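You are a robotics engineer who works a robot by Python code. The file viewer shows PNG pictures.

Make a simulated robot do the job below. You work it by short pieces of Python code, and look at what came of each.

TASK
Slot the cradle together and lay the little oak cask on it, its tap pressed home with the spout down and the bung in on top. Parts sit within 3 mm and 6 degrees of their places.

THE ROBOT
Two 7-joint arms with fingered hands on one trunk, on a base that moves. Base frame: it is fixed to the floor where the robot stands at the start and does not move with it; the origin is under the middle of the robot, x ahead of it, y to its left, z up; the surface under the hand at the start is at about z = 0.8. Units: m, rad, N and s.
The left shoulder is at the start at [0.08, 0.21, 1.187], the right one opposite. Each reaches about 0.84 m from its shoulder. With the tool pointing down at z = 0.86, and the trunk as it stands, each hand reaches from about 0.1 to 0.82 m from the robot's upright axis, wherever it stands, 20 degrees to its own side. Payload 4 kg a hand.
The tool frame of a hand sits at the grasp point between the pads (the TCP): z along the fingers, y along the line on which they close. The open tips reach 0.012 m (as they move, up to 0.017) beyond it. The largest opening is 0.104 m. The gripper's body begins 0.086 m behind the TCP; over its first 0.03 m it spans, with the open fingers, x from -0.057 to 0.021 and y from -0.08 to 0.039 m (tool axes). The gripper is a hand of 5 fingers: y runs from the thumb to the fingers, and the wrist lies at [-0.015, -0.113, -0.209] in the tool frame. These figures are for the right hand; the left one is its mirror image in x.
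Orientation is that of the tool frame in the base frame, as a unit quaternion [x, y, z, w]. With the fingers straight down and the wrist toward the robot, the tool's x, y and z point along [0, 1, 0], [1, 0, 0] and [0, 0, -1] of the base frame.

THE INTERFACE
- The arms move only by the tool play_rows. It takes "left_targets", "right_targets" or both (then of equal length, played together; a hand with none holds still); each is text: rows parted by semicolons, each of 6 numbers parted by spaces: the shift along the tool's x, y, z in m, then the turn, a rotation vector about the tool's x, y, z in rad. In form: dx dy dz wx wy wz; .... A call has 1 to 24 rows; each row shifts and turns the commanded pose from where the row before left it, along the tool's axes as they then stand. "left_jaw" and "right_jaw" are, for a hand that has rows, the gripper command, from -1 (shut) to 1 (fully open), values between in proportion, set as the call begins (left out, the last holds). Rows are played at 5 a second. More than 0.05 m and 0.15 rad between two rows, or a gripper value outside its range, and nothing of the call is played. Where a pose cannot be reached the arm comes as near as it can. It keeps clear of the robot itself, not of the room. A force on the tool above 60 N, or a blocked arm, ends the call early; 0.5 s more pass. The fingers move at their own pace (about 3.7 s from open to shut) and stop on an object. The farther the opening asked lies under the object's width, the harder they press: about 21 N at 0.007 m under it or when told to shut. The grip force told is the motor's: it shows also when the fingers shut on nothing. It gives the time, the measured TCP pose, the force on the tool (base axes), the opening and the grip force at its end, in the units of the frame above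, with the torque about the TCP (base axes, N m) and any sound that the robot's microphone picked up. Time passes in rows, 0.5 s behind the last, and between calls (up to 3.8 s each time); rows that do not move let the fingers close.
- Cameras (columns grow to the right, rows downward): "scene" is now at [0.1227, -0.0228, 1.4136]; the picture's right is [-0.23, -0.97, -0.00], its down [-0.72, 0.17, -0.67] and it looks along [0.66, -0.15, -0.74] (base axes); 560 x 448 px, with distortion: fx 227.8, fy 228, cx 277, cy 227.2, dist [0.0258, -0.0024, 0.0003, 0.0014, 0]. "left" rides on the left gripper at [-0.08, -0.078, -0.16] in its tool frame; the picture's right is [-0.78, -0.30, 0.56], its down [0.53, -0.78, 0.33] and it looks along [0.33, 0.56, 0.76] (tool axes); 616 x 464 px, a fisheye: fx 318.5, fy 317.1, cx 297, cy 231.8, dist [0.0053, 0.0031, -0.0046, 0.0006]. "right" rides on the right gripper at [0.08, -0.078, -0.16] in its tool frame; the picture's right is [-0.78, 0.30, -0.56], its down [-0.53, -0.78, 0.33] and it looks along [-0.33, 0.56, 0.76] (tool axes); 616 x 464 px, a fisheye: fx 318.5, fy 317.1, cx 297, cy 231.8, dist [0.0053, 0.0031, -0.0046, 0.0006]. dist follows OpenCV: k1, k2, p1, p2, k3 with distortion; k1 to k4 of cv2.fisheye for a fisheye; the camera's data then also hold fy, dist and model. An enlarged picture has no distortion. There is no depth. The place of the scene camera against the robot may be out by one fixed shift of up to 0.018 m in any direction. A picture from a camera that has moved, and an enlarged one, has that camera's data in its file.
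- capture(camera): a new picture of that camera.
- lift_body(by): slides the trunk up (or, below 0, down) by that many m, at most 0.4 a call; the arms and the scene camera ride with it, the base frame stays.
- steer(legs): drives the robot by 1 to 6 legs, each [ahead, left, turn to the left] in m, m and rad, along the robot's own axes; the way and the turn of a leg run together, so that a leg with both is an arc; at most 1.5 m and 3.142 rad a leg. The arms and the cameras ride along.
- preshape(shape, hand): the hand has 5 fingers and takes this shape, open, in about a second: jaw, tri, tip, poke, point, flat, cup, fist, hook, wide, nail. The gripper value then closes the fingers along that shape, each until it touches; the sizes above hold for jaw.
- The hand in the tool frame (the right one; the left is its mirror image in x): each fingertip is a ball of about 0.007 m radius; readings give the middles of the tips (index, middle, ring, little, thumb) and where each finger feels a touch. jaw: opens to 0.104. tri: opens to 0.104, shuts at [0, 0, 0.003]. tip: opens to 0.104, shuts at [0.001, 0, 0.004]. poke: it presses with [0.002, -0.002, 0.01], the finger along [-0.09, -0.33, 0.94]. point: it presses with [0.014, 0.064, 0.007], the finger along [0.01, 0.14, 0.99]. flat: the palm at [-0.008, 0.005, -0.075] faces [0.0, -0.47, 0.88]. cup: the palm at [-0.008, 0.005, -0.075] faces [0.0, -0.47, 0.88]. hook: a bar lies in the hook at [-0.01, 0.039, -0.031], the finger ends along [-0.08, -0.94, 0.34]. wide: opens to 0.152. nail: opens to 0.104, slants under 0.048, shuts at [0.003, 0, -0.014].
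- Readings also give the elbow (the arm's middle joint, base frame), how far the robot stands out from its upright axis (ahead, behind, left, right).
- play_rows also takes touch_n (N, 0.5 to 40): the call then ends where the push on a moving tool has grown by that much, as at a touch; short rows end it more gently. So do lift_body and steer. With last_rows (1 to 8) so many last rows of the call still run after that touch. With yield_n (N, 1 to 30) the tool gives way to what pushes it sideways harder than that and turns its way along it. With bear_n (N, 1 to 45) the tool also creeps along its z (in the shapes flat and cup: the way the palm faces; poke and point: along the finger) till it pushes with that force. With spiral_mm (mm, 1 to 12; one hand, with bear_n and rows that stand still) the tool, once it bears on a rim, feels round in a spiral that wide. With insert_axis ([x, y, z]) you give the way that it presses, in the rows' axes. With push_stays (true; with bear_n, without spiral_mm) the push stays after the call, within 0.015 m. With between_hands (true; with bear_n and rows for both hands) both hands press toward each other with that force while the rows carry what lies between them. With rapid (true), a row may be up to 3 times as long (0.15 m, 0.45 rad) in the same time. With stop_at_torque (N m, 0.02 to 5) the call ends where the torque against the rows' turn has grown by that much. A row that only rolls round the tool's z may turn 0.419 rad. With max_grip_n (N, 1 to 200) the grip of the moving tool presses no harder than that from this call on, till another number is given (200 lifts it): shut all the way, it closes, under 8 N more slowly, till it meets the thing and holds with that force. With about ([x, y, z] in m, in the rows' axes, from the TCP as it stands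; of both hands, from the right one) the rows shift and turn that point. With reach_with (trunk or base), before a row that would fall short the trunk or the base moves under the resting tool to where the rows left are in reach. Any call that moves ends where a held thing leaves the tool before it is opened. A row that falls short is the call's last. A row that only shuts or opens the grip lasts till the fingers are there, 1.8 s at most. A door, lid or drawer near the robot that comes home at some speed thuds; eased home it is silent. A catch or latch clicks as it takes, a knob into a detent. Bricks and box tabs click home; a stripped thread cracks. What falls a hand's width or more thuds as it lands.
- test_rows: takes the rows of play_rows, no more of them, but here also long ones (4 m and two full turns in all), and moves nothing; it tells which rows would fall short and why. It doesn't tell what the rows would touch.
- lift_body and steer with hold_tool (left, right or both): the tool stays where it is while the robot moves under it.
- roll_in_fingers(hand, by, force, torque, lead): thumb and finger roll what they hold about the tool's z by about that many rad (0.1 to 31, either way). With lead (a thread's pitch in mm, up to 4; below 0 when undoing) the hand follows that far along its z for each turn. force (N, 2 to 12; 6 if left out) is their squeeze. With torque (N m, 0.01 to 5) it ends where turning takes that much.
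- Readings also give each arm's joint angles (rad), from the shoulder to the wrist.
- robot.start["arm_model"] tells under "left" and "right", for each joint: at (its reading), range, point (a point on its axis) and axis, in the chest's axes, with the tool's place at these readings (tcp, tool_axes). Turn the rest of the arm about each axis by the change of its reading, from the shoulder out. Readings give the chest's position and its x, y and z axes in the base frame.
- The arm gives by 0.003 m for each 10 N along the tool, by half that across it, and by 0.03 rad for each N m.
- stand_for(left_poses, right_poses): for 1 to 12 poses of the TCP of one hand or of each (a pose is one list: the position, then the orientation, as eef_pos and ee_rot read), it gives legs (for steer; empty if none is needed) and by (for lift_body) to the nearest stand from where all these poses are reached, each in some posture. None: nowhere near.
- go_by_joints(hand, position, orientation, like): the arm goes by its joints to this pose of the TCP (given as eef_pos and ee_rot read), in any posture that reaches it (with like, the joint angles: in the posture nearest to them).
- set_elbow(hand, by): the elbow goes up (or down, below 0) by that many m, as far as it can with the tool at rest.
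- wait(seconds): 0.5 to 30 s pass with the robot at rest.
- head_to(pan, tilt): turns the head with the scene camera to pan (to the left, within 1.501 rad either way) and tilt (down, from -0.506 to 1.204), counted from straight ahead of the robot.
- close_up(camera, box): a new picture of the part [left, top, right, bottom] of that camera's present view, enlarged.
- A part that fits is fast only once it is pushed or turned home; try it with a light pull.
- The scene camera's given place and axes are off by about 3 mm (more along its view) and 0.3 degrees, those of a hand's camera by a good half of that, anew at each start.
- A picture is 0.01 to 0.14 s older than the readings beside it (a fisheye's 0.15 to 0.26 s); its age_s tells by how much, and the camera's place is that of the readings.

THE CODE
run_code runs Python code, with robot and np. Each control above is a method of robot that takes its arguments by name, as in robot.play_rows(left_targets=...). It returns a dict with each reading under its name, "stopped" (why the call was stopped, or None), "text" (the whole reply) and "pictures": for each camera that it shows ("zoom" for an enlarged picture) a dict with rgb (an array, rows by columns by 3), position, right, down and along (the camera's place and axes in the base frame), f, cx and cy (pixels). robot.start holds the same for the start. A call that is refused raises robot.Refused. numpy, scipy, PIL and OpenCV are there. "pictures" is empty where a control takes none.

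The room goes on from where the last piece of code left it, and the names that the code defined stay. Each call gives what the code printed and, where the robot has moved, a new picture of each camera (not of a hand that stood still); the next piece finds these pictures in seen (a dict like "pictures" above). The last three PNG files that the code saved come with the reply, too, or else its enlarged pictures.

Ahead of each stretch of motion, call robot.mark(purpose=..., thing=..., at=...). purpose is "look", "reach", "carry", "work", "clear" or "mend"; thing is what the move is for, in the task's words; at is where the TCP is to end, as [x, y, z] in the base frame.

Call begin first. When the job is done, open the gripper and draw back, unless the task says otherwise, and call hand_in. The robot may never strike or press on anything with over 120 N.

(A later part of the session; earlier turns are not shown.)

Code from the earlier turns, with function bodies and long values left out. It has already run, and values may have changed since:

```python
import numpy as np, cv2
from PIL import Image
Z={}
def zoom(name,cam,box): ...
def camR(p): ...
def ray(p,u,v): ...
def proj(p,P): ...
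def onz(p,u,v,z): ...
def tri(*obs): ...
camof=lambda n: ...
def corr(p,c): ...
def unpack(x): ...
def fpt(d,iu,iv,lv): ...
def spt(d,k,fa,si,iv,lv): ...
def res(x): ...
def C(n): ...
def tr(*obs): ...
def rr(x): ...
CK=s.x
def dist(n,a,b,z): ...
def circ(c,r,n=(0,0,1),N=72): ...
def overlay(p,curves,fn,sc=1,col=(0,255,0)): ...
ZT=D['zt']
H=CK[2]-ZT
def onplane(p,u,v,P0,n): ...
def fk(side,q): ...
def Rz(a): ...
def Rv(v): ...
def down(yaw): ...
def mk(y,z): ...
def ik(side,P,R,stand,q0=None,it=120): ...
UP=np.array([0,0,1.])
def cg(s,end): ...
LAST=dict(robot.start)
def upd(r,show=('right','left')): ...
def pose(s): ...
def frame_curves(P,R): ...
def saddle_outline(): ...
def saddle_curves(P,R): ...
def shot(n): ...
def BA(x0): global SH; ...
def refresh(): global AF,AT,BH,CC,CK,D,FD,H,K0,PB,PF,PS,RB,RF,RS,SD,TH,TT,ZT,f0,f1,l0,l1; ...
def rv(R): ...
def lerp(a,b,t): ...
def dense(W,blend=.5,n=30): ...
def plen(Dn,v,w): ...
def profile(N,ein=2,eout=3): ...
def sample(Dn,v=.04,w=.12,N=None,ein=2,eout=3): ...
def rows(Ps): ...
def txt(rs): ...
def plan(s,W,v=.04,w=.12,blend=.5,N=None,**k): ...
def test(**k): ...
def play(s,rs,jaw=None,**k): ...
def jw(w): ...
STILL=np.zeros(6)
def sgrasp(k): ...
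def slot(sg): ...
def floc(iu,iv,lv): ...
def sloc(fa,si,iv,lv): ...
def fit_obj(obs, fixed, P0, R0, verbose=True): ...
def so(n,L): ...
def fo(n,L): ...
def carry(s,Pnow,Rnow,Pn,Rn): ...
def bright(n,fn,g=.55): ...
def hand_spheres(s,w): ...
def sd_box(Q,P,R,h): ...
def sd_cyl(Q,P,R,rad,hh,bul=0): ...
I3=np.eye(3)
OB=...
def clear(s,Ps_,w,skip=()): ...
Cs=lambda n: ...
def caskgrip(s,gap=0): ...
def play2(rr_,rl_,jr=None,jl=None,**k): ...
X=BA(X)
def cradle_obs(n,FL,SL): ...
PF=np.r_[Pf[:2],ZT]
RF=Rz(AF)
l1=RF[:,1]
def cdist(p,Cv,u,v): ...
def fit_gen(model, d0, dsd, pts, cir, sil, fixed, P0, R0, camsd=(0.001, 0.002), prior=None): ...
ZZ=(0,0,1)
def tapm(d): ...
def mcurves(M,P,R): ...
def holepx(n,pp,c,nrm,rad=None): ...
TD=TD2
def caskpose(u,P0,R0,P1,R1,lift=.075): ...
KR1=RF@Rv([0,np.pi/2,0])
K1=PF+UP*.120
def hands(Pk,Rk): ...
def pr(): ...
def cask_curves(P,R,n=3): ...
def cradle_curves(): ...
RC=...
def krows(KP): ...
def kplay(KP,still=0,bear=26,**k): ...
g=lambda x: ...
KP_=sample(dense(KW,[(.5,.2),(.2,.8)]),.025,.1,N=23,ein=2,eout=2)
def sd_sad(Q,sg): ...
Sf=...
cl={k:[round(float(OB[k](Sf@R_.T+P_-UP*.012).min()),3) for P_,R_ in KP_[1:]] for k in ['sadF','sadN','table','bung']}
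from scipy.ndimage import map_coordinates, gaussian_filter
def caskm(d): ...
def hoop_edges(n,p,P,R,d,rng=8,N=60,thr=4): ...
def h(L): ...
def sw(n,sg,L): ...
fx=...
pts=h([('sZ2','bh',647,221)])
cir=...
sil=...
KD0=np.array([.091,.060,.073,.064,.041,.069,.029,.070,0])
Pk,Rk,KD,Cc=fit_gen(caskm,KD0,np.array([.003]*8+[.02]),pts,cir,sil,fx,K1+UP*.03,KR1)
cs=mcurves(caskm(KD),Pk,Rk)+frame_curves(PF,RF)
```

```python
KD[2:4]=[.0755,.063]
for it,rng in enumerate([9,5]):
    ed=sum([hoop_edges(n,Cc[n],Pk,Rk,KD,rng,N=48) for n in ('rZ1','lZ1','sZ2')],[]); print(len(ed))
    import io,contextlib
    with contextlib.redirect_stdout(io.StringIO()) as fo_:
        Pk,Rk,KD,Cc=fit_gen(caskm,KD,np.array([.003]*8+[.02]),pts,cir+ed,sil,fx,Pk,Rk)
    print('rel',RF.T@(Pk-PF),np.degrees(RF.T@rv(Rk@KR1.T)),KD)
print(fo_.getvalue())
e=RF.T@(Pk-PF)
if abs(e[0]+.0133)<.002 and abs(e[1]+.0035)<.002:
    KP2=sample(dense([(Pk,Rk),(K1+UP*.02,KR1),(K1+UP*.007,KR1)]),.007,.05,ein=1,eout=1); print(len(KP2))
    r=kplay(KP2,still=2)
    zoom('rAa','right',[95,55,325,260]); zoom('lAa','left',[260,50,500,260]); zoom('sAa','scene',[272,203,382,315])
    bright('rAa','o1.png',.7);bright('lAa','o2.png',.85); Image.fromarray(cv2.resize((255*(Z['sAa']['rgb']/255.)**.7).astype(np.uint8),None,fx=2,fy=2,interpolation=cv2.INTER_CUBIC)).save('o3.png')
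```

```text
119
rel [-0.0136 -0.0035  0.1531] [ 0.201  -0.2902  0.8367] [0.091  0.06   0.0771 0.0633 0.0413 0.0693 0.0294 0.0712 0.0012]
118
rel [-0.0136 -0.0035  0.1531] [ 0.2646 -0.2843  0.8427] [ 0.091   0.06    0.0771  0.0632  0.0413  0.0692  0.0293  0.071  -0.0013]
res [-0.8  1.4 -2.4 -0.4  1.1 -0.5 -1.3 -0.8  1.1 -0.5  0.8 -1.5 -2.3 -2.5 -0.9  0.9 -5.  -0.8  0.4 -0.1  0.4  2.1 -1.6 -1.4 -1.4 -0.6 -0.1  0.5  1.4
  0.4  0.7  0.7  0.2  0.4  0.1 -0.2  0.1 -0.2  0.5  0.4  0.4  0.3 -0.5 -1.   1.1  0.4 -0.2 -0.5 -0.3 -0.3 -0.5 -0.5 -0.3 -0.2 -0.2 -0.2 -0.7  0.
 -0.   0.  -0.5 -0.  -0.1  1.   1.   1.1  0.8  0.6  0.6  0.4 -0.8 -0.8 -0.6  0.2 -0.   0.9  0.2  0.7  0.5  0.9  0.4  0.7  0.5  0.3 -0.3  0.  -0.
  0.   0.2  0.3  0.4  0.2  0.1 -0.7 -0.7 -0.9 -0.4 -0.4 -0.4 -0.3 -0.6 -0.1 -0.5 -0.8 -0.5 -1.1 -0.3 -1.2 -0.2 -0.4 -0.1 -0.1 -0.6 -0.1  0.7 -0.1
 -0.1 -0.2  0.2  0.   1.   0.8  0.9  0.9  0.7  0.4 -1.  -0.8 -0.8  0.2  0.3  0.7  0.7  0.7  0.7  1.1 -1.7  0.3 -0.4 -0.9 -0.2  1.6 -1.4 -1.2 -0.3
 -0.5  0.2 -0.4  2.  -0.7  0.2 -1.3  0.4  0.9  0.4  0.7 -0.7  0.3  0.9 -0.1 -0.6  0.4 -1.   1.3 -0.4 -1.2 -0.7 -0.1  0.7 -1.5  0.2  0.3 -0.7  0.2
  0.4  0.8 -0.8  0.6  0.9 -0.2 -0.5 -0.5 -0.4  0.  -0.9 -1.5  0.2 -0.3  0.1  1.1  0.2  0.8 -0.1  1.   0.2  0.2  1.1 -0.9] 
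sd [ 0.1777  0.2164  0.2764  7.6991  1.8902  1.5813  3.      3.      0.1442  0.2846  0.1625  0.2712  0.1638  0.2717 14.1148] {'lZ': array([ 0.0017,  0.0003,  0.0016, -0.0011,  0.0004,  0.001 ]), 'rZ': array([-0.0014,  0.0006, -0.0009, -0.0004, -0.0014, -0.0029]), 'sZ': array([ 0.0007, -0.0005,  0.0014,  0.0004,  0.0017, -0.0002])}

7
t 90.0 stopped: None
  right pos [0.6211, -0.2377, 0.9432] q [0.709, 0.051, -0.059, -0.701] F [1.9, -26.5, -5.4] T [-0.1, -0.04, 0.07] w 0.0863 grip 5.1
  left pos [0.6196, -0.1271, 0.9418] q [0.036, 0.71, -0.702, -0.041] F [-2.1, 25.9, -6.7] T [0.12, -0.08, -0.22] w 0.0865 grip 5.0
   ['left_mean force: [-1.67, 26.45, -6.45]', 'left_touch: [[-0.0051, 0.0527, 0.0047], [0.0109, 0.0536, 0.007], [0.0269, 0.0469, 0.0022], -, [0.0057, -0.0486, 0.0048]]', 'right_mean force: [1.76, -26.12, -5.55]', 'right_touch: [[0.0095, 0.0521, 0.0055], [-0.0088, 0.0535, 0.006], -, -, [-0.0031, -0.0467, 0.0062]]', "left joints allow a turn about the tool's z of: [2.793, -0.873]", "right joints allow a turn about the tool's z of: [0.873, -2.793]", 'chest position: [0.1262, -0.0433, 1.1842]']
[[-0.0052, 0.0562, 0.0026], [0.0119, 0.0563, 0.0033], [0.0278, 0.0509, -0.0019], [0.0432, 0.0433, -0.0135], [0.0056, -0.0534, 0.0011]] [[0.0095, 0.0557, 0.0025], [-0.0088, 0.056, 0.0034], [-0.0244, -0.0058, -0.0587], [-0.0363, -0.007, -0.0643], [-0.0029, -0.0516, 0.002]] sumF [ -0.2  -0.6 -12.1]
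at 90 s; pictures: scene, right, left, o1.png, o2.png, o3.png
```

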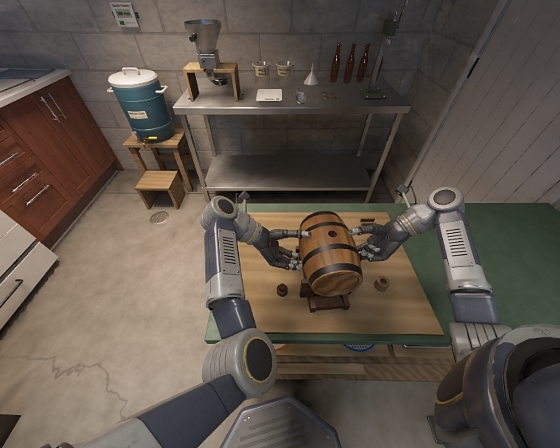

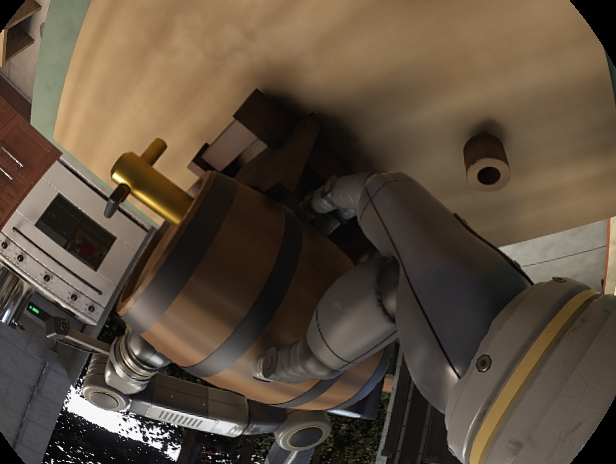

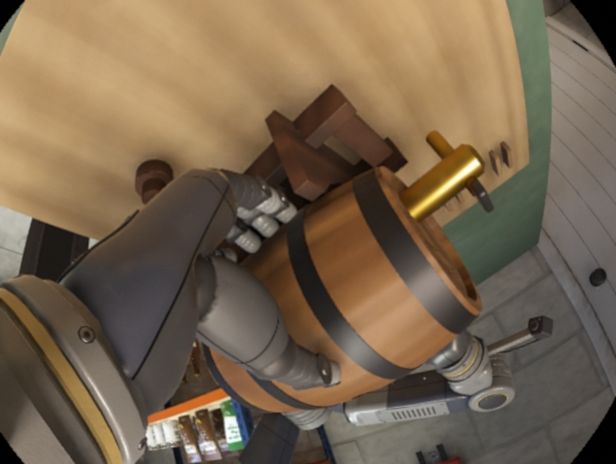

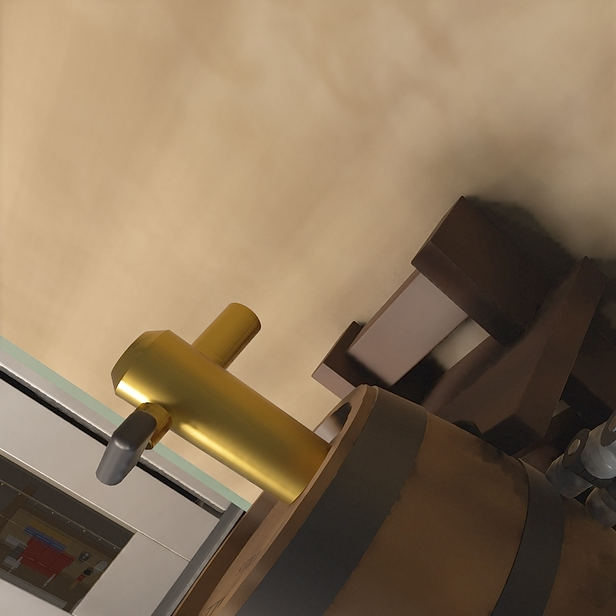

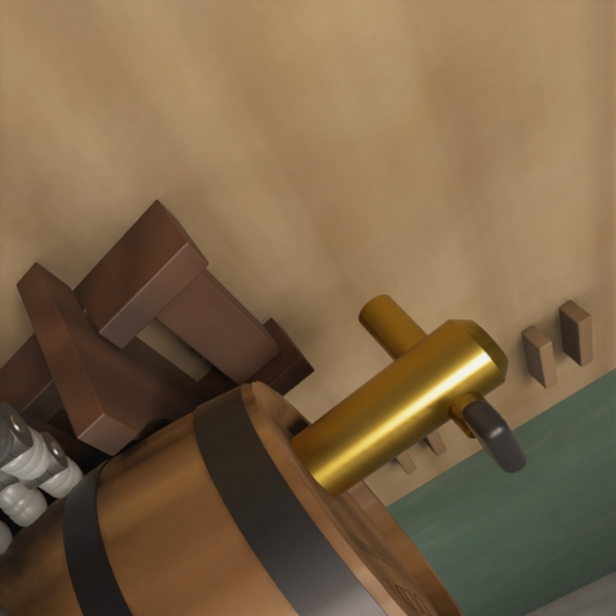

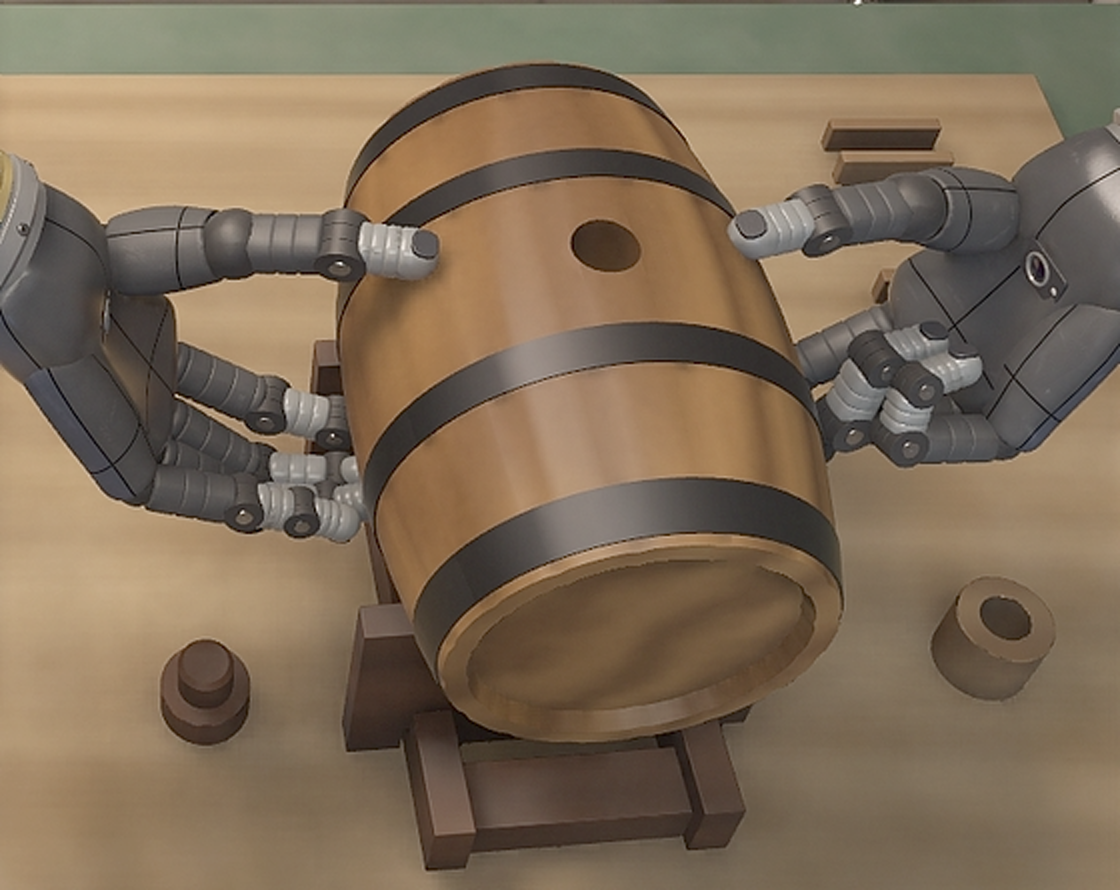

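```python
def fit_cask(names,pts,cir,sil,fx,P0,R0):
    with contextlib.redirect_stdout(io.StringIO()) as o_:
        P,R,d,Cc=fit_gen(caskm,KD,np.array([.0001]*8+[.02]),pts,cir,sil,fx,P0,R0)
    print('coarse',RF.T@(P-PF),np.degrees(RF.T@rv(R@KR1.T)))
    ed=sum([hoop_edges(n,Cc[n],P,R,KD,6,N=48) for n in names],[])
    with contextlib.redirect_stdout(io.StringIO()) as o_:
        P,R,d,Cc=fit_gen(caskm,KD,np.array([.0001]*8+[.02]),pts,cir+ed,sil,fx,P,R)
    print(len(ed),'rel',RF.T@(P-PF),np.degrees(RF.T@rv(R@KR1.T)),'tap yaw',np.degrees(d[8])); print(o_.getvalue()[-900:])
    return P,R,Cc
fx=h(fo('sAa',[(0,0,0,430,838),(0,1,0,474,836),(0,0,2,424,870),(1,0,0,411,713),(1,1,0,452,711),(0,2,0,703,816),(0,3,0,746,812),(0,3,2,727,846)])+[('sAa',X[42:45],205,667)])+\
fo('rAa',[(5,3,2,463,195),(5,3,0,430,239),(5,2,0,411,262),(5,1,0,323,362),(5,0,0,311,376),(5,1,2,355,320)])+fo('lAa',[(5,0,2,158,199),(5,0,0,189,240),(5,1,0,209,264),(5,2,0,302,356),(5,3,0,314,371),(5,2,2,273,318),(4,0,0,99,332),(4,1,0,122,350)])
pts=h([('sAa','bh',606,245)])
cir=h([('sAa','rim-',*a) for a in [(438,675),(465,718),(520,738),(600,743),(690,728),(775,690),(828,642),(843,598)]])+[('rAa','sp',235,303),('rAa','sp',261,324),('rAa','cham',167,330),('rAa','cham',115,392),('lAa','sp',359,318),('lAa','sp',385,295),('lAa','cham',455,320),('lAa','cham',503,384)]
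sil=[('rAa','sh',200,353),('rAa','sh',300,422),('rAa','sh',190,442),('rAa','sh',260,487),('rAa','sp',215,319),('rAa','sp',248,344),('lAa','sh',350,396),('lAa','sh',420,343),('lAa','sh',380,467),('lAa','sh',440,426),('lAa','sp',375,338),('lAa','sp',410,317)]
Pk,Rk,Cc=fit_cask(['rAa','lAa','sAa'],pts,cir,sil,fx,K1+UP*.007,KR1)
P_,R_,_=fit_obj(so('lAa',[(1,1,0,2,36,262),(-1,1,0,2,16,284),(1,1,0,0,104,414),(-1,1,0,0,78,438),(1,1,1,0,139,432),(-1,1,1,0,113,456)])+so('lZ1',[(1,1,0,2,38,193),(-1,1,0,2,18,217),(1,1,0,0,104,320),(-1,1,0,0,79,346),(1,1,1,0,136,342),(-1,1,1,0,112,367)]),
 [a for a in fx if a[0]=='lAa']+fo('lZ1',[(5,0,2,156,132),(5,0,0,186,169),(5,1,0,205,192),(5,2,0,294,298),(5,3,0,306,313),(5,2,2,265,263),(4,0,0,98,260),(4,1,0,119,280)]),slot(1),RF); print('far saddle',RF.T@(P_-slot(1)),np.degrees(rv(RF.T@R_)))
```

```text
coarse [0.0001 0.0002 0.1276] [ 0.744   0.4916 -0.2182]
116 rel [-0.0002  0.0004  0.1268] [0.1775 0.1141 0.1124] tap yaw -0.24739503449433
  0.1 -0.4 -0.2  0.4  0.6  0.7  0.2
  0.5  0.3  0.3 -0.9 -0.8 -0.6 -0.7 -0.8 -0.6 -0.1 -1.1 -0.1 -0.1 -0.5 -0.4 -1.5 -0.6 -0.7 -1.1 -0.1 -0.4 -0.2 -0.5 -0.2  0.5 -0.2 -0.1 -0.3 -0.3
 -0.1 -0.4  1.   1.1  0.9  1.1  0.4  0.4 -0.7 -0.7 -0.4  0.4  0.2  0.3  1.2  0.8  0.7  0.8 -1.3  0.4 -0.7 -0.9 -0.3  1.8 -1.5 -1.6 -0.6 -0.5  0.5
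 -0.3  2.  -0.9  0.3 -1.5  0.4  0.8  0.5  0.5 -0.7  0.1  1.  -0.2 -0.5  0.3 -0.9  1.2 -0.4 -1.4 -0.2 -0.2  1.3  0.2  0.3 -0.1 -0.2 -0.3 -0.2 -0.7
 -1.6  0.2 -0.4  0.1 -0.8  1.5  0.4 -1.   0.4  1.8  1.  -0.3 -1.   0.1 -0.1  0.1 -0.2 -1.6] 
sd [ 0.1559  0.2121  0.2588  8.4315  1.693   1.5592  0.1     0.1     0.0775  0.0905  0.0808  0.0881  0.0825  0.0895 14.5291] {'lA': array([ 0.0011,  0.001 ,  0.0022, -0.0012,  0.0003, -0.001 ]), 'rA': array([-0.0003,  0.0003,  0.    ,  0.0007, -0.0017, -0.0002]), 'sA': array([ 0.0007, -0.0002,  0.0013,  0.0005,  0.0017, -0.0005])}

rms 0.83 sd [ 0.9943  0.7701  1.5105  6.3597  3.9537 13.1819] {'lA': array([ 0.0007,  0.0007,  0.0016, -0.0023,  0.0008,  0.0002]), 'lZ': array([ 0.0015,  0.0011,  0.0001, -0.001 ,  0.0001,  0.0012])}
('lZ1', array([0.0056, 0.0546, 0.082 ]), 136, 342) [0.7328 2.6154]
far saddle [-0.0002  0.0003 -0.001 ] [0.0807 0.0378 0.6305]
at 90 s; pictures: none, as the robot has not moved
```

```python
KP2=sample(dense([(Pk,Rk),(Pk-UP*.012,Rk)]),.003,.05,ein=1,eout=2); print(len(KP2))
r=kplay(KP2,still=2)
zoom('rBa','right',[95,55,325,260]); zoom('lBa','left',[260,50,500,260]); zoom('sBa','scene',[272,203,382,315])
bright('rBa','o1.png',.7);bright('lBa','o2.png',.85); Image.fromarray(cv2.resize((255*(Z['sBa']['rgb']/255.)**.7).astype(np.uint8),None,fx=2,fy=2,interpolation=cv2.INTER_CUBIC)).save('o3.png')
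```

```text
7
t 91.7 stopped: None
  right pos [0.6195, -0.2361, 0.936] q [0.707, 0.052, -0.057, -0.703] F [2.1, -24.6, 5.6] T [-0.01, -0.02, 0.05] w 0.0872 grip 4.7
  left pos [0.6184, -0.1268, 0.9349] q [0.038, 0.706, -0.706, -0.039] F [-2.5, 26.1, 4.8] T [0.12, -0.02, -0.16] w 0.0865 grip 4.8
   ['left_mean force: [-2.48, 26.1, 4.53]', 'left_touch: [[-0.0046, 0.0494, 0.0064], [0.0104, 0.0513, 0.0083], [0.0276, 0.045, 0.0036], -, [0.0046, -0.0533, 0.0056]]', 'right_mean force: [1.71, -24.76, 5.3]', 'right_touch: [[0.0092, 0.0492, 0.0064], [-0.0078, 0.0499, 0.0081], -, -, [-0.0028, -0.0518, 0.0055]]', "left joints allow a turn about the tool's z of: [2.793, -0.873]", "right joints allow a turn about the tool's z of: [0.873, -2.793]", 'chest position: [0.1233, -0.0412, 1.1851]']
[[-0.0051, 0.0528, 0.0026], [0.0124, 0.0528, 0.003], [0.0282, 0.0486, 0.0005], [0.0432, 0.0433, -0.0135], [0.0061, -0.0555, 0.0011]] [[0.0093, 0.0526, 0.0038], [-0.0089, 0.0522, 0.0031], [-0.0244, -0.0058, -0.0587], [-0.0363, -0.007, -0.0643], [-0.0029, -0.0547, 0.0023]] sumF [-0.4  1.5 10.4]
at 92 s; pictures: scene, right, left, o1.png, o2.png, o3.png
```

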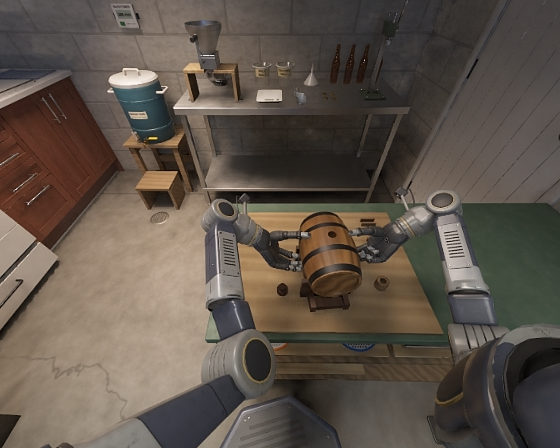

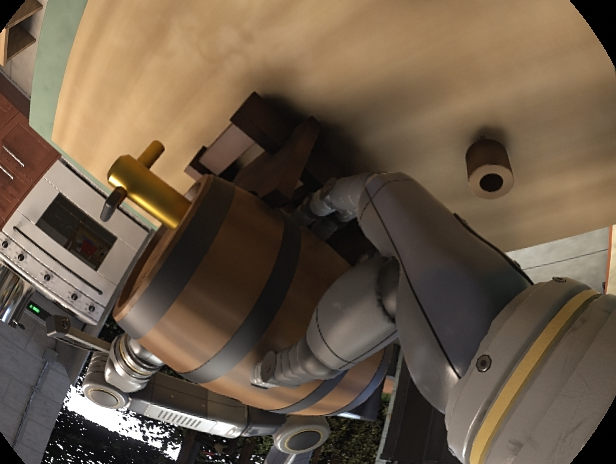

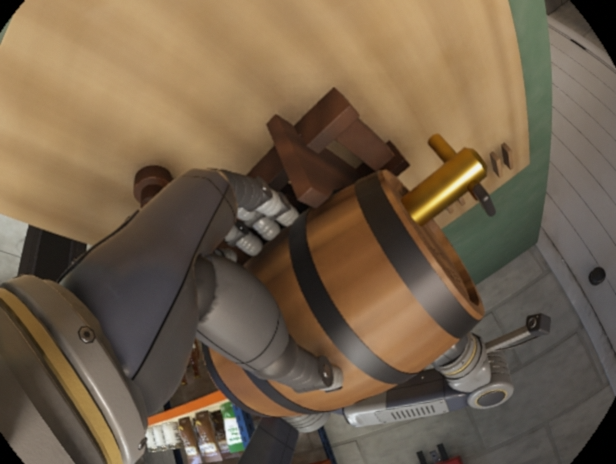

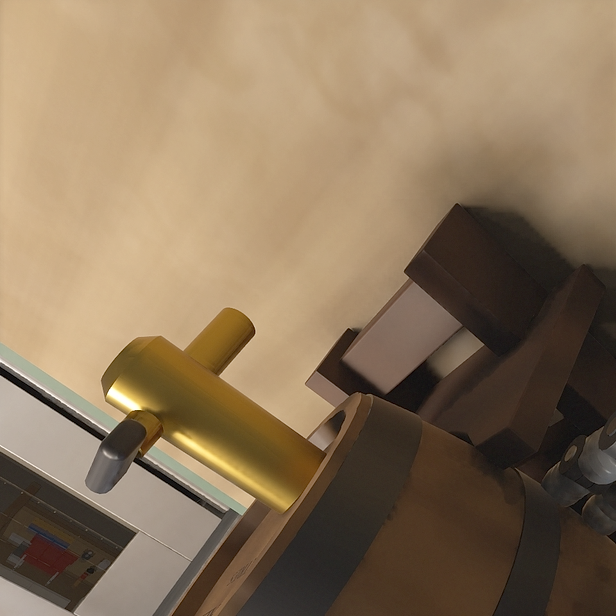

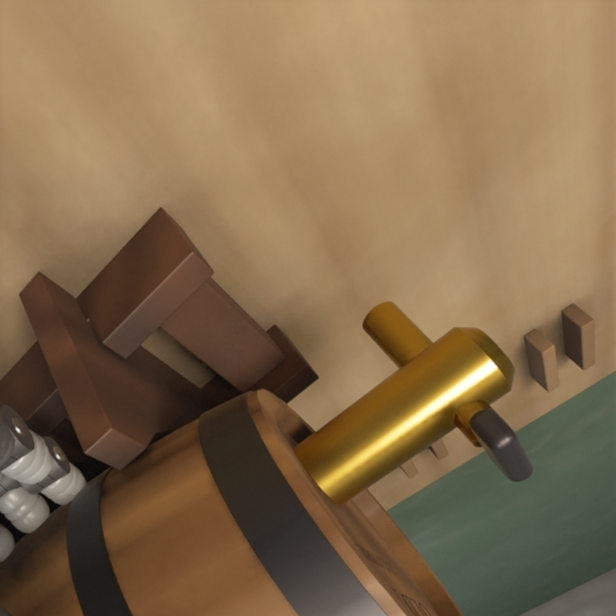

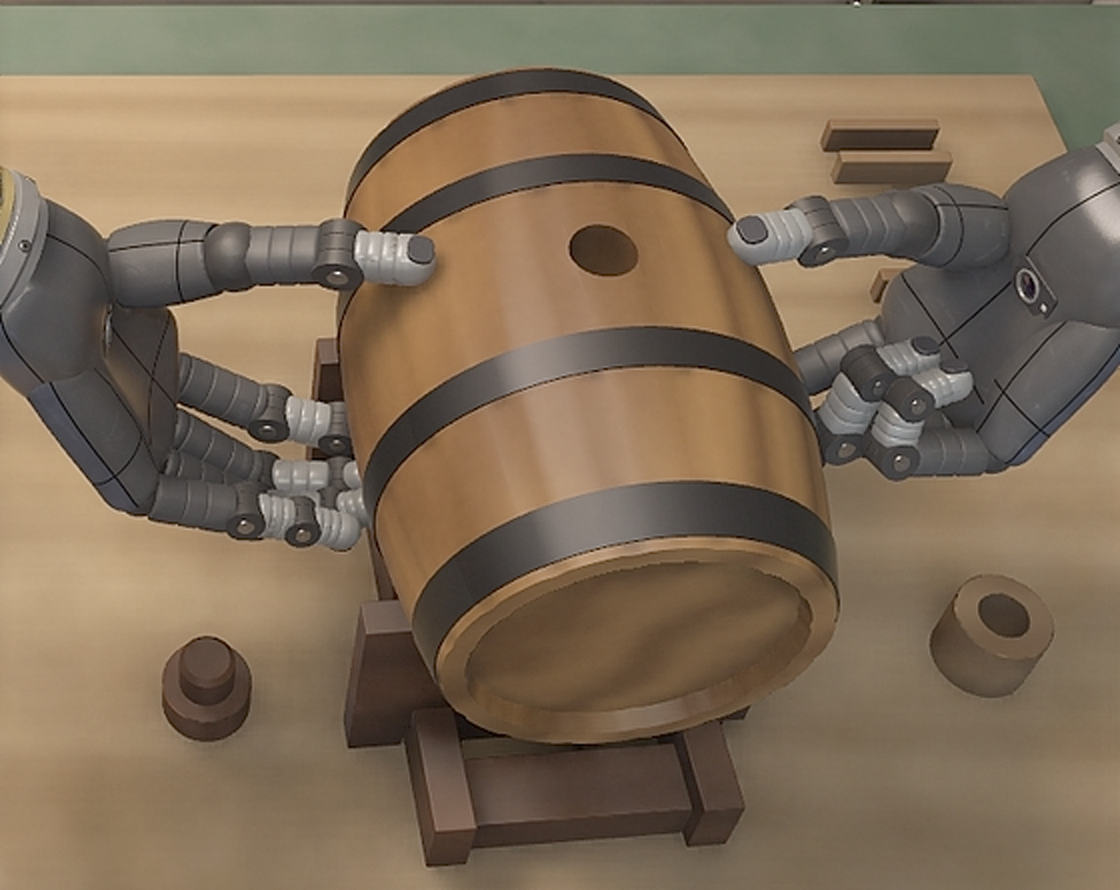

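```python
fx=h(fo('sBa',[(0,0,0,431,834),(0,1,0,475,832),(0,0,2,425,866),(1,0,0,412,710),(1,1,0,453,708),(0,2,0,703,812),(0,3,0,746,809),(0,3,2,727,843)])+[('sBa',X[42:45],207,663)])+\
fo('rBa',[(5,3,2,457,203),(5,3,0,423,247),(5,2,0,404,270),(5,1,0,316,369),(5,0,0,304,383),(5,1,2,348,327)])+fo('lBa',[(5,0,2,162,207),(5,0,0,194,250),(5,1,0,214,274),(5,2,0,306,363),(5,3,0,318,378),(5,2,2,277,325),(4,0,0,103,342),(4,1,0,126,360)])
pts=h([('sBa','bh',604,250)])
cir=h([('sBa','rim-',*a) for a in [(436,675),(464,718),(520,739),(600,744),(690,728),(773,690),(825,643),(839,600)]])+[('rBa','sp',228,307),('rBa','sp',256,329),('rBa','cham',160,335),('rBa','cham',106,399),('lBa','sp',363,324),('lBa','sp',389,301),('lBa','cham',460,327),('lBa','cham',508,392)]
sil=[('rBa','sh',200,363),('rBa','sh',300,434),('rBa','sh',190,456),('rBa','sh',260,500),('lBa','sh',350,405),('lBa','sh',420,353),('lBa','sh',380,479),('lBa','sh',440,438)]
Pk,Rk,Cc=fit_cask(['rBa','lBa','sBa'],pts,cir,sil,fx,K1+UP*.002,KR1)
```

```text
coarse [-0.0002  0.0005  0.1249] [ 0.5709  0.3232 -0.3531]
112 rel [-0.0006  0.0004  0.124 ] [ 0.3065 -0.0788 -0.0782] tap yaw -0.5121131793613046
  0.8 -3.   0.5  0.6  0.5  0.4  0.2 -0.1 -0.1  0.2  0.2  0.8  0.1 -0.   0.3
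 -0.7 -0.6 -0.8 -0.7 -0.5 -0.3 -0.4  0.2 -0.1 -0.4 -0.4 -0.4 -0.8 -0.6 -1.   0.3 -0.2  0.  -0.  -0.  -0.2  0.3  0.3 -0.3 -0.5 -0.1 -0.3  1.   0.8
  0.8  1.   0.6  0.3 -0.7 -1.  -0.7  0.3 -0.1  0.2  0.9  1.   0.5  1.1 -0.1 -0.1  0.1 -0.5 -0.4 -0.8  0.3 -0.   1.9 -0.9  0.2 -1.4  0.4  0.9  0.4
  0.4 -0.8 -0.   1.  -0.2 -0.6 -0.2 -1.   0.8 -0.6 -0.9  0.4 -1.4  1.2  0.6  0.   0.2 -0.3  0.4 -0.2 -0.2 -0.4 -0.2 -0.7  0.2 -0.4  1.   0.6 -1.7
  1.1  2.3  1.6 -0.1 -1.4 -0.3 -0.3  0.6 -0.3 -1.5] 
sd [ 0.1647  0.2093  0.2618  7.7503  1.7507  1.5261  0.1     0.1     0.0779  0.0902  0.0811  0.0874  0.0828  0.0876 14.3591] {'lB': array([ 0.0016,  0.0008,  0.0012, -0.0007,  0.0009,  0.    ]), 'rB': array([-0.    ,  0.0011,  0.0002, -0.0003, -0.0001,  0.    ]), 'sB': array([ 0.0008, -0.0003,  0.0015,  0.0004,  0.0017, -0.    ])}
at 92 s; pictures: none, as the robot has not moved
```

```python
PK,RK=Pk.copy(),Rk.copy()
OB['cask']=lambda Q:sd_cyl(Q,PK,RK,.071,H/2,.012)
OB['tap']=lambda Q:sd_box(Q,PK+RK@[.029,0,.12],RK,np.array([.036,.018,.031]))
steps=[.003,.004,.005,.008,.012,.012,.008]; ups=[.001,.001,.0005,0,0,0,0]
rr_=[np.r_[RC['right'].T@(-l1*s+UP*u),0,0,0] for s,u in zip(steps,ups)]; rl_=[np.r_[RC['left'].T@(l1*s+UP*u),0,0,0] for s,u in zip(steps,ups)]
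robot.mark(purpose='clear',thing='cask',at=(pose('right')[0]-l1*.045).round(4).tolist())
r=play2(rr_,rl_)
zoom('sCa','scene',[272,203,382,315]); overlay(C('sCa'),mcurves({k:v for k,v in caskm(KD).items() if k in ('rim-','bh')},PK,RK)+frame_curves(PF,RF),'o1.png',2)
RBG=down(-22); gB=np.r_[X[42:44],ZT+.0295]
pl,Rl=pose('left'); hovB=(gB+UP*.05,RBG)
PL=sample(dense([(pl,Rl),(np.array([.58,-.04,.945]),lerp((pl,Rl),hovB,.5)[1]),hovB]),.03,.13); print(len(PL)-1)
clear('left',PL,.08); clear('left',[hovB],.104); clear('left',[(gB,RBG)],.045,('bung',))
t=test(left=rows(PL+[(gB,RBG)]))
```

```text
t 93.4 stopped: stopped in row 7 (right hand): the held thing left the tool; the commanded pose is now the measured one
  right pos [0.6192, -0.2722, 0.936] q [-0.704, -0.056, 0.061, 0.705] F [-0.1, 0.7, -0.3] T [0.0, -0.01, -0.01] w 0.0765 grip 0.1
  left pos [0.6147, -0.092, 0.9365] q [-0.038, -0.705, 0.708, 0.039] F [0.0, 0.0, -0.3] T [-0.02, 0.0, 0.0] w 0.0796 grip 0.1
   ["left joints allow a turn about the tool's z of: [2.967, -0.175]", "right joints allow a turn about the tool's z of: [0.698, -2.618]", 'chest position: [0.1234, -0.043, 1.1843]', 'stopped in row 7 (right hand): the held thing left the tool; the commanded pose is now the measured one']
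20
left {'table': (0.059, 0, 2), 'cask': (0.012, 20, 2), 'frame': (0.051, 0, 0), 'sadF': (0.023, 0, 0), 'sadN': (0.038, 0, 10), 'bung': (0.028, 0, 17)}
left {'cask': (0.01, 0, 2), 'frame': (0.055, 0, 0), 'sadF': (0.035, 0, 0), 'sadN': (0.055, 0, 1), 'bung': (0.053, 0, 5)}
left {'table': (0.019, 0, 5), 'cask': (0.02, 0, 4), 'frame': (0.042, 0, 1), 'sadF': (0.047, 0, 2), 'sadN': (0.034, 0, 4)}
every row is in reach
left fingertips at the last pose, as now bent (base frame): [[0.596, -0.087, 0.839], [0.603, -0.072, 0.84], [0.61, -0.056, 0.844], [0.615, -0.043, 0.858], [0.512, -0.046, 0.841]]
at 93 s; pictures: scene, right, left, o1.png
```

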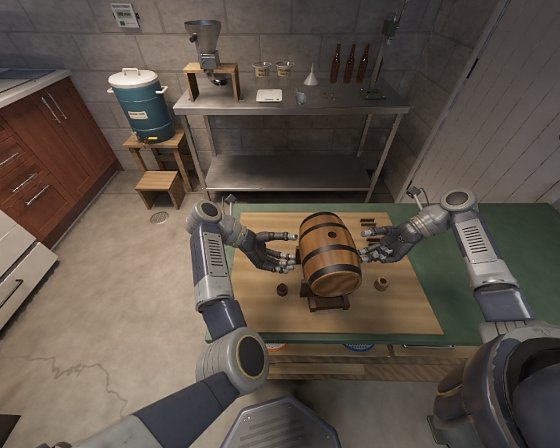

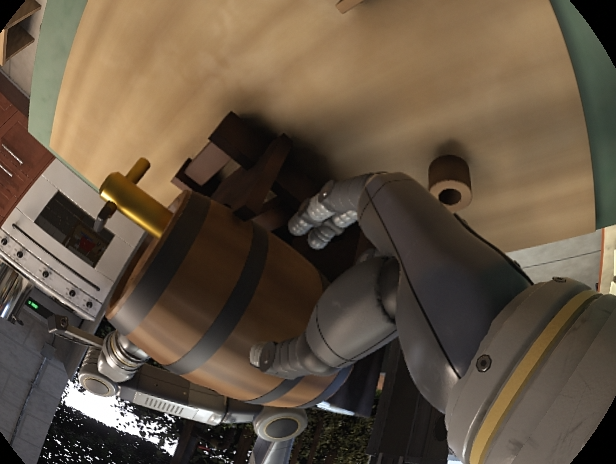

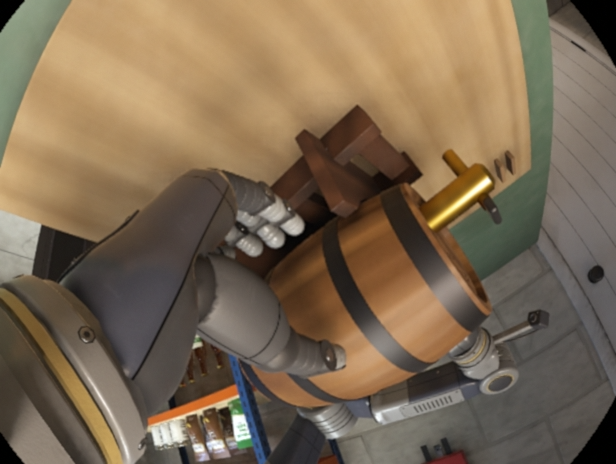

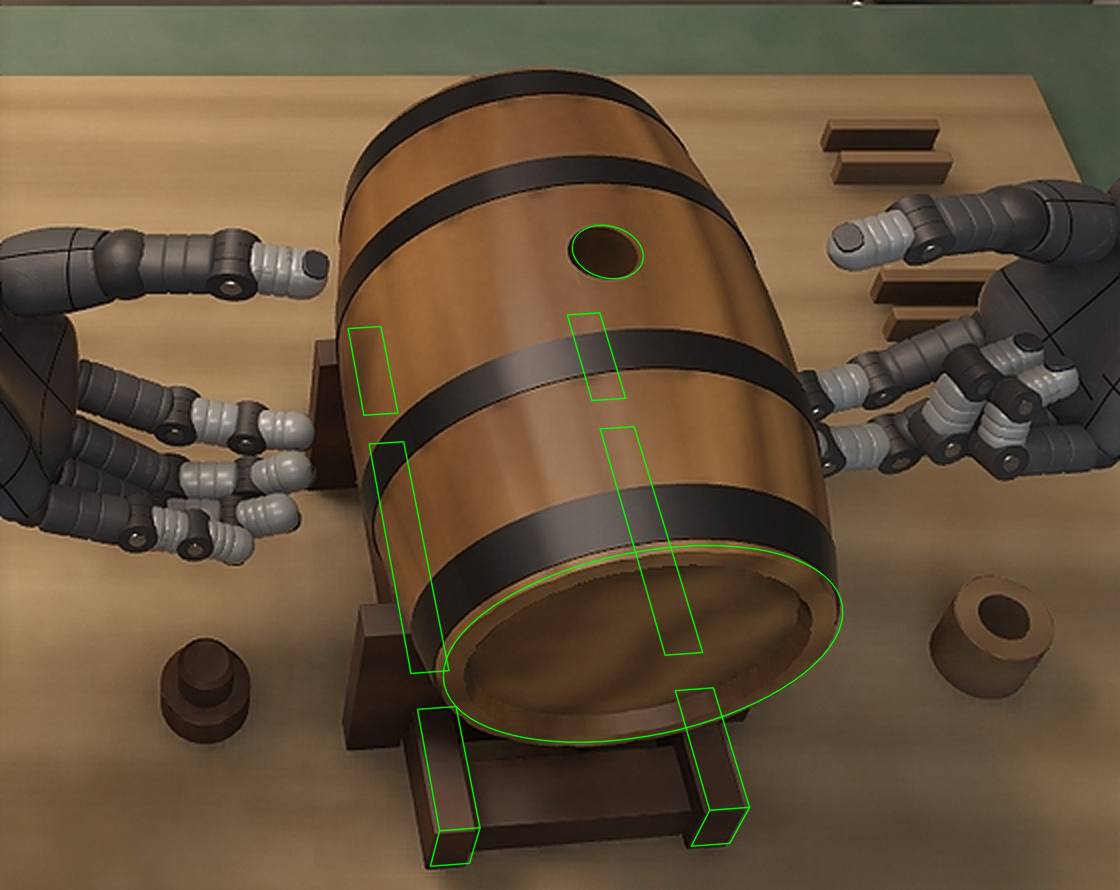

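```python
RBG=down(-18)
robot.mark(purpose='reach',thing='bung',at=gB.round(4).tolist())
r=upd(robot.preshape(shape='tri',hand='left'),('left',))
pl,Rl=pose('left'); hovB=(gB+UP*.03,RBG)
PL=sample(dense([(pl,Rl),(np.array([.575,-.03,.945]),lerp((pl,Rl),hovB,.6)[1]),hovB]),.03,.13); print(len(PL)-1)
clear('left',PL[:10],.1); clear('left',PL[10:],.05)
r=play('left',rows(PL)+[STILL],jaw=jw(.04)); print(hovB[0],r['left_fingertips'],r['left_joint angles'])
zoom('lDa','left',[270,220,410,360]); zoom('sDa','scene',[255,255,315,310])
```

```text
t 94.3 stopped: None
  left pos [0.6149, -0.0922, 0.9369] q [-0.038, -0.704, 0.708, 0.04] F [0.0, -0.9, 0.8] T [-0.01, -0.02, 0.0] w 0.1031 grip 0.0
20
left {'table': (0.055, 0, 2), 'cask': (0.027, 0, 0), 'frame': (0.044, 0, 0), 'sadF': (0.023, 0, 0), 'sadN': (0.038, 0, 10), 'bung': (0.023, 0, 16)}
left {'table': (0.049, 10, 5), 'cask': (0.019, 10, 3), 'frame': (0.052, 10, 0), 'sadF': (0.047, 10, 2), 'sadN': (0.042, 10, 0), 'bung': (0.021, 10, 0)}
t 98.7 stopped: None
  left pos [0.5552, -0.0649, 0.8734] q [0.81, 0.587, -0.001, -0.001] F [-0.1, 0.2, -0.6] T [0.02, 0.0, 0.01] w 0.0401 grip 0.1
   ["left joints allow a turn about the tool's z of: [3.491, -2.793]"]
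[ 0.5558 -0.0646  0.8735] [[-0.008, 0.0264, 0.0045], [0.0089, 0.0271, 0.004], [0.0252, -0.0065, -0.0565], [0.0368, -0.0079, -0.0624], [0.0008, -0.0284, 0.0029]] [-0.721, 0.442, -0.082, 1.705, -0.138, -1.522, 0.253]
at 99 s; pictures: scene, left, 217_zoom.png, 218_zoom.png
```

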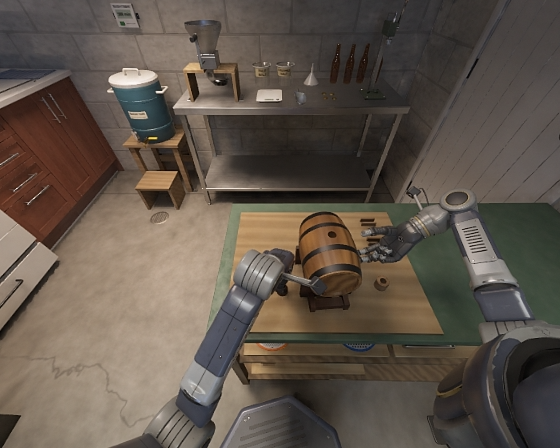

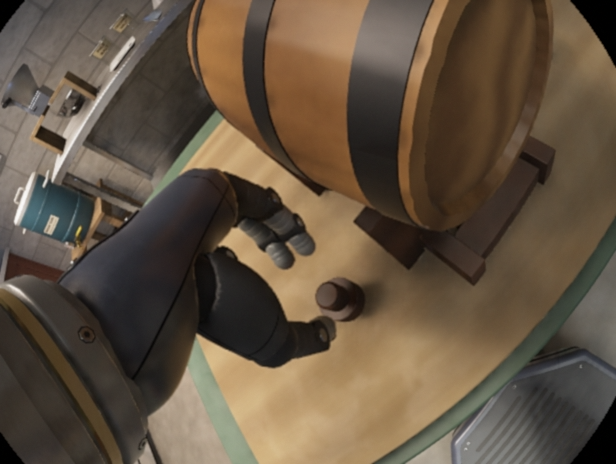

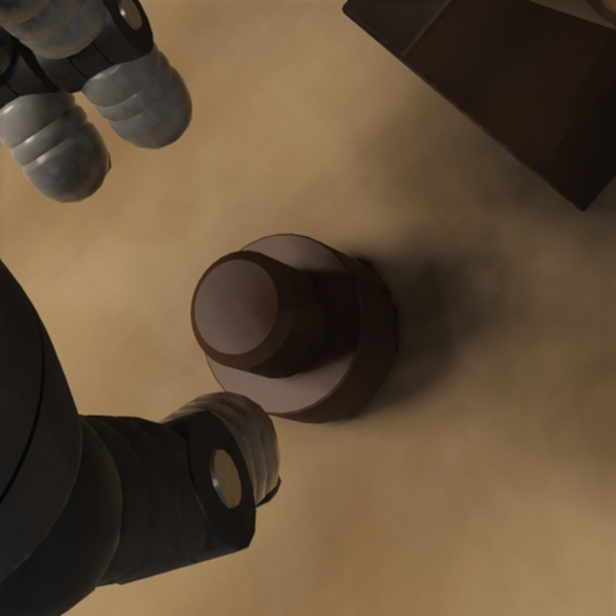

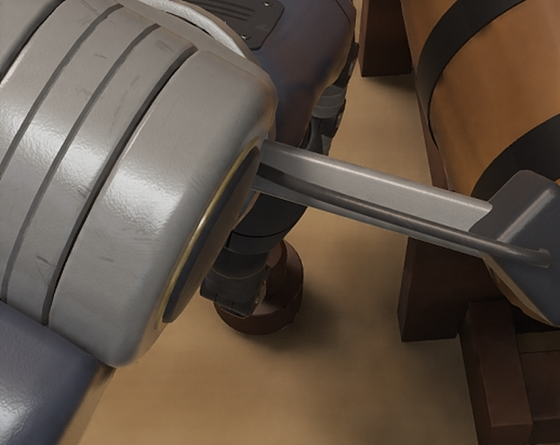

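```python
def bungm(d):
    rh,hh,rp,lp,rt=d   # origin: underside of head; +z toward plug end
    return dict(ht=((0,0,-hh),rh,ZZ),hu=((0,0,0),rh,ZZ),pr=((0,0,0),rp,ZZ),pc=((0,0,lp-(rp-rt)),rp,ZZ),pe=((0,0,lp),rt,ZZ))
cir=[('rI2','pe',*a) for a in [(240,228),(325,157),(441,245),(355,316)]]+[('rI2','pc',*a) for a in [(211,238),(325,147),(463,255),(350,346)]]+[('rI2','hu',*a) for a in [(125,296),(200,183),(509,322),(340,461),(190,410)]]+[('rI2','ht',*a) for a in [(120,365),(200,476),(320,511),(420,487)]]+[('rI2','pr',*a) for a in [(204,305),(260,380),(335,400)]]+\
[('lDa','pe',*a) for a in [(193,314),(240,259),(279,300),(230,355)]]+[('lDa','hu',*a) for a in [(290,234),(361,312),(335,390),(282,415),(212,372)]]+[('lDa','ht',*a) for a in [(398,325),(375,392),(320,422)]]+[('lDa','pr',*a) for a in [(278,378),(318,355)]]+\
[('sb','pe',*a) for a in [(223,162),(304,161),(263,195)]]+[('sb','hu',*a) for a in [(189,217),(351,210),(270,278)]]+[('sb','ht',*a) for a in [(272,319),(215,298),(335,294)]]+[('sb','pr',268,248)]
Pb,Rb,BD,Cc=fit_gen(bungm,[.016,.017,.01,.0165,.008],np.full(5,.003),[],cir,[],[],np.r_[X[42:44],ZT+.017],I3,prior=lambda P,R:rv(R)/.0005)
print(Pb,BD)
pl,Rl=pose('left'); dd=Cc['lDa']; 
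tips=np.array(LAST['left_fingertips'])[[0,1,4]]@Rl.T+pl; cs=[circ(t,.007,t-C('lDa')['position']) for t in tips]
overlay(C('lDa'),cs+mcurves(bungm(BD),Pb,Rb),'o1.png',2)
print(onz(C('lDa'),235.5,307,Pb[2]+BD[3]))
```

```text
res [ 0.   0.2 -1.  -0.8  1.5  0.3  0.3  0.9  0.7 -2.7 -1.2  1.5 -2.3  1.2 -3.   0.4  3.4 -0.2 -1.8 -0.3  1.8  0.2  1.6  1.1 -0.3 -0.9  1.2  0.9 -0.3
  2.3 -1.1 -1.1 -0.7 -0.8  0.7 -1.6  0.4  0.1  0.8  2.1 -0.  -1.3  0.8 -2.5] 
sd [1.3073 0.8212 2.3262 0.5092 0.4995 0.5    0.1547 0.284  0.1043 0.2323 0.0883] {'lD': array([-0.0005,  0.0002,  0.0004, -0.0008, -0.0003,  0.0006]), 'rI': array([ 0.0006,  0.0001, -0.0002,  0.0003, -0.0008,  0.0009]), 's0': array([ 0.0001,  0.0005,  0.    , -0.0021, -0.0003,  0.0004])}
[ 0.5574 -0.0647  0.8257] [0.0162 0.0151 0.0101 0.0161 0.0081]
[ 0.557  -0.0653  0.8418]
at 99 s; pictures: o1.png
```

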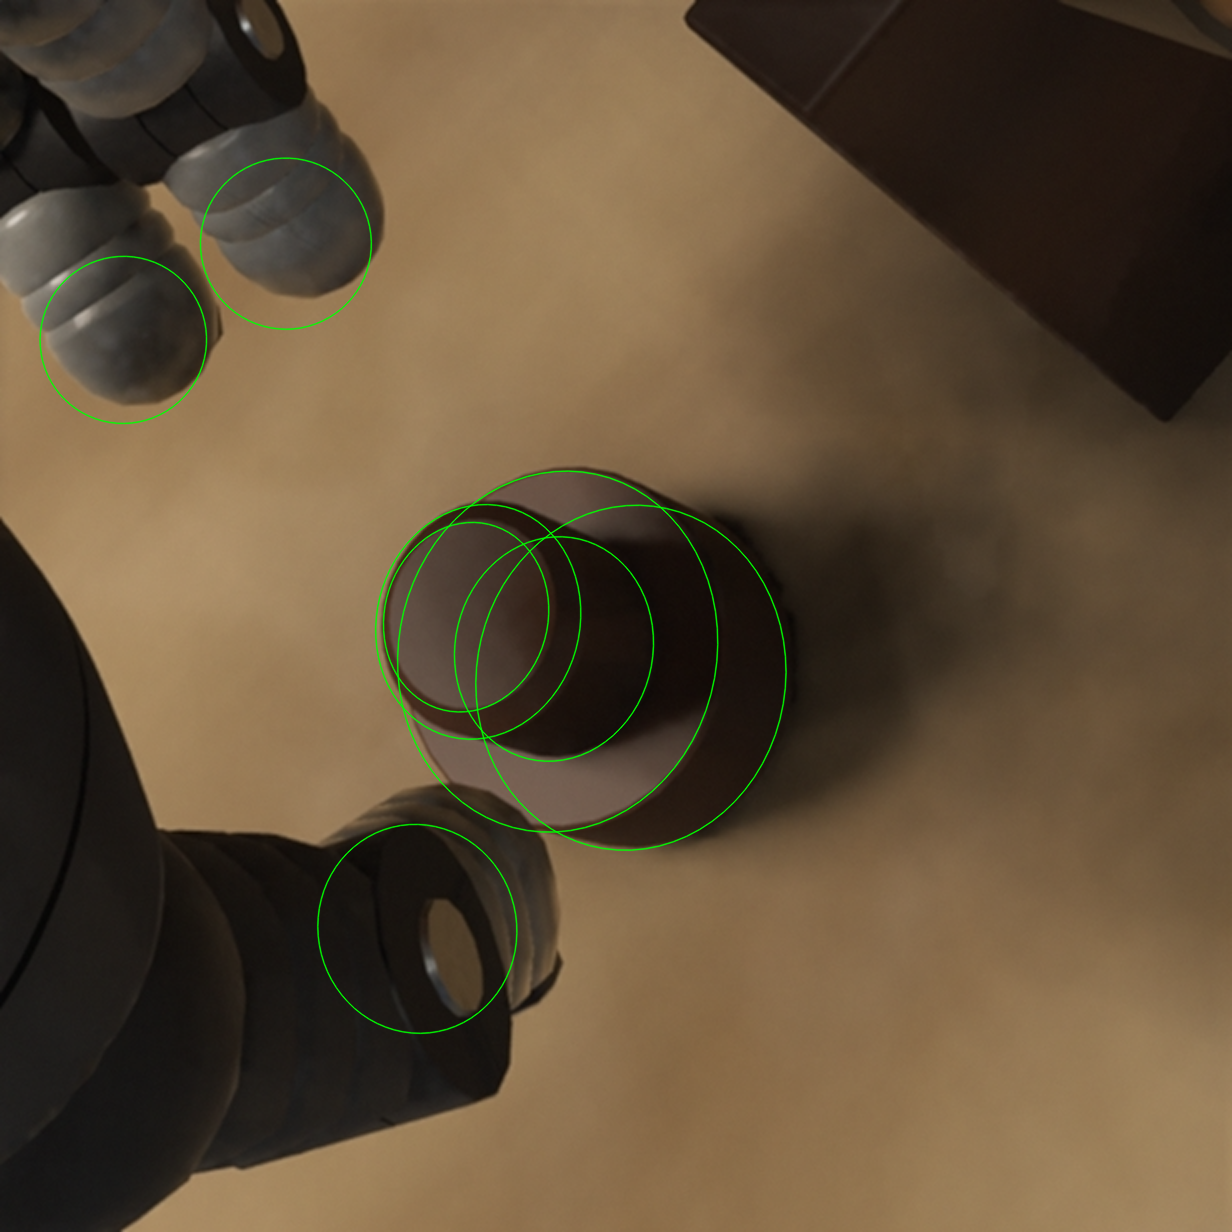

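```python
BD=np.array([.016,.016,.010,.016,.008])
b=onz(C('lDa'),235.5,307,.8465)+Rl@[.0012,-.0007,0]; print(b,X[42:45])
gB=np.r_[(b[:2]+X[42:44])/2,.843]+RBG@[0,.0015,0]; print(gB)
rs=plan('left',[(gB,RBG)],v=.01,ein=1,eout=2); print(len(rs))
r=play('left',rs)
if not r['stopped'] and abs(pose('left')[0][2]-gB[2])<.0025:
    r=play('left',[STILL],jaw=-1,max_grip_n=12); print(r['left_fingertips'])
zoom('lEa','left',[255,220,395,360])
```

```text
[ 0.5542 -0.0652  0.8465] [ 0.5558 -0.0646  0.8475]
[ 0.5564 -0.0654  0.843 ]
5
t 99.9 stopped: None
  left pos [0.5562, -0.0646, 0.8445] q [0.81, 0.587, 0.001, -0.001] F [0.5, 0.4, -0.2] T [0.03, 0.01, 0.03] w 0.0401 grip 0.1
   ["left joints allow a turn about the tool's z of: [3.316, -2.793]"]
t 101.8 stopped: None
  left pos [0.5562, -0.0646, 0.8445] q [0.81, 0.587, 0.001, -0.001] F [0.0, 0.0, -0.3] T [-0.01, 0.0, -0.02] w 0.0122 grip 11.8
   ['left_mean force: [-0.02, -0.11, -0.03]', 'left_touch: [[-0.006, 0.008, 0.0039], [0.0067, 0.0085, 0.0031], -, -, [0.0002, -0.0093, 0.0031]]', 'right_mean force: [-0.03, -0.15, 0.05]', "left joints allow a turn about the tool's z of: [3.316, -2.793]"]
[[-0.0091, 0.0122, 0.0045], [0.0089, 0.0135, 0.004], [0.0256, -0.0072, -0.06], [0.0364, -0.008, -0.0663], [-0.0008, -0.0142, 0.0029]]
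at 102 s; pictures: scene, left, 222_zoom.png
```

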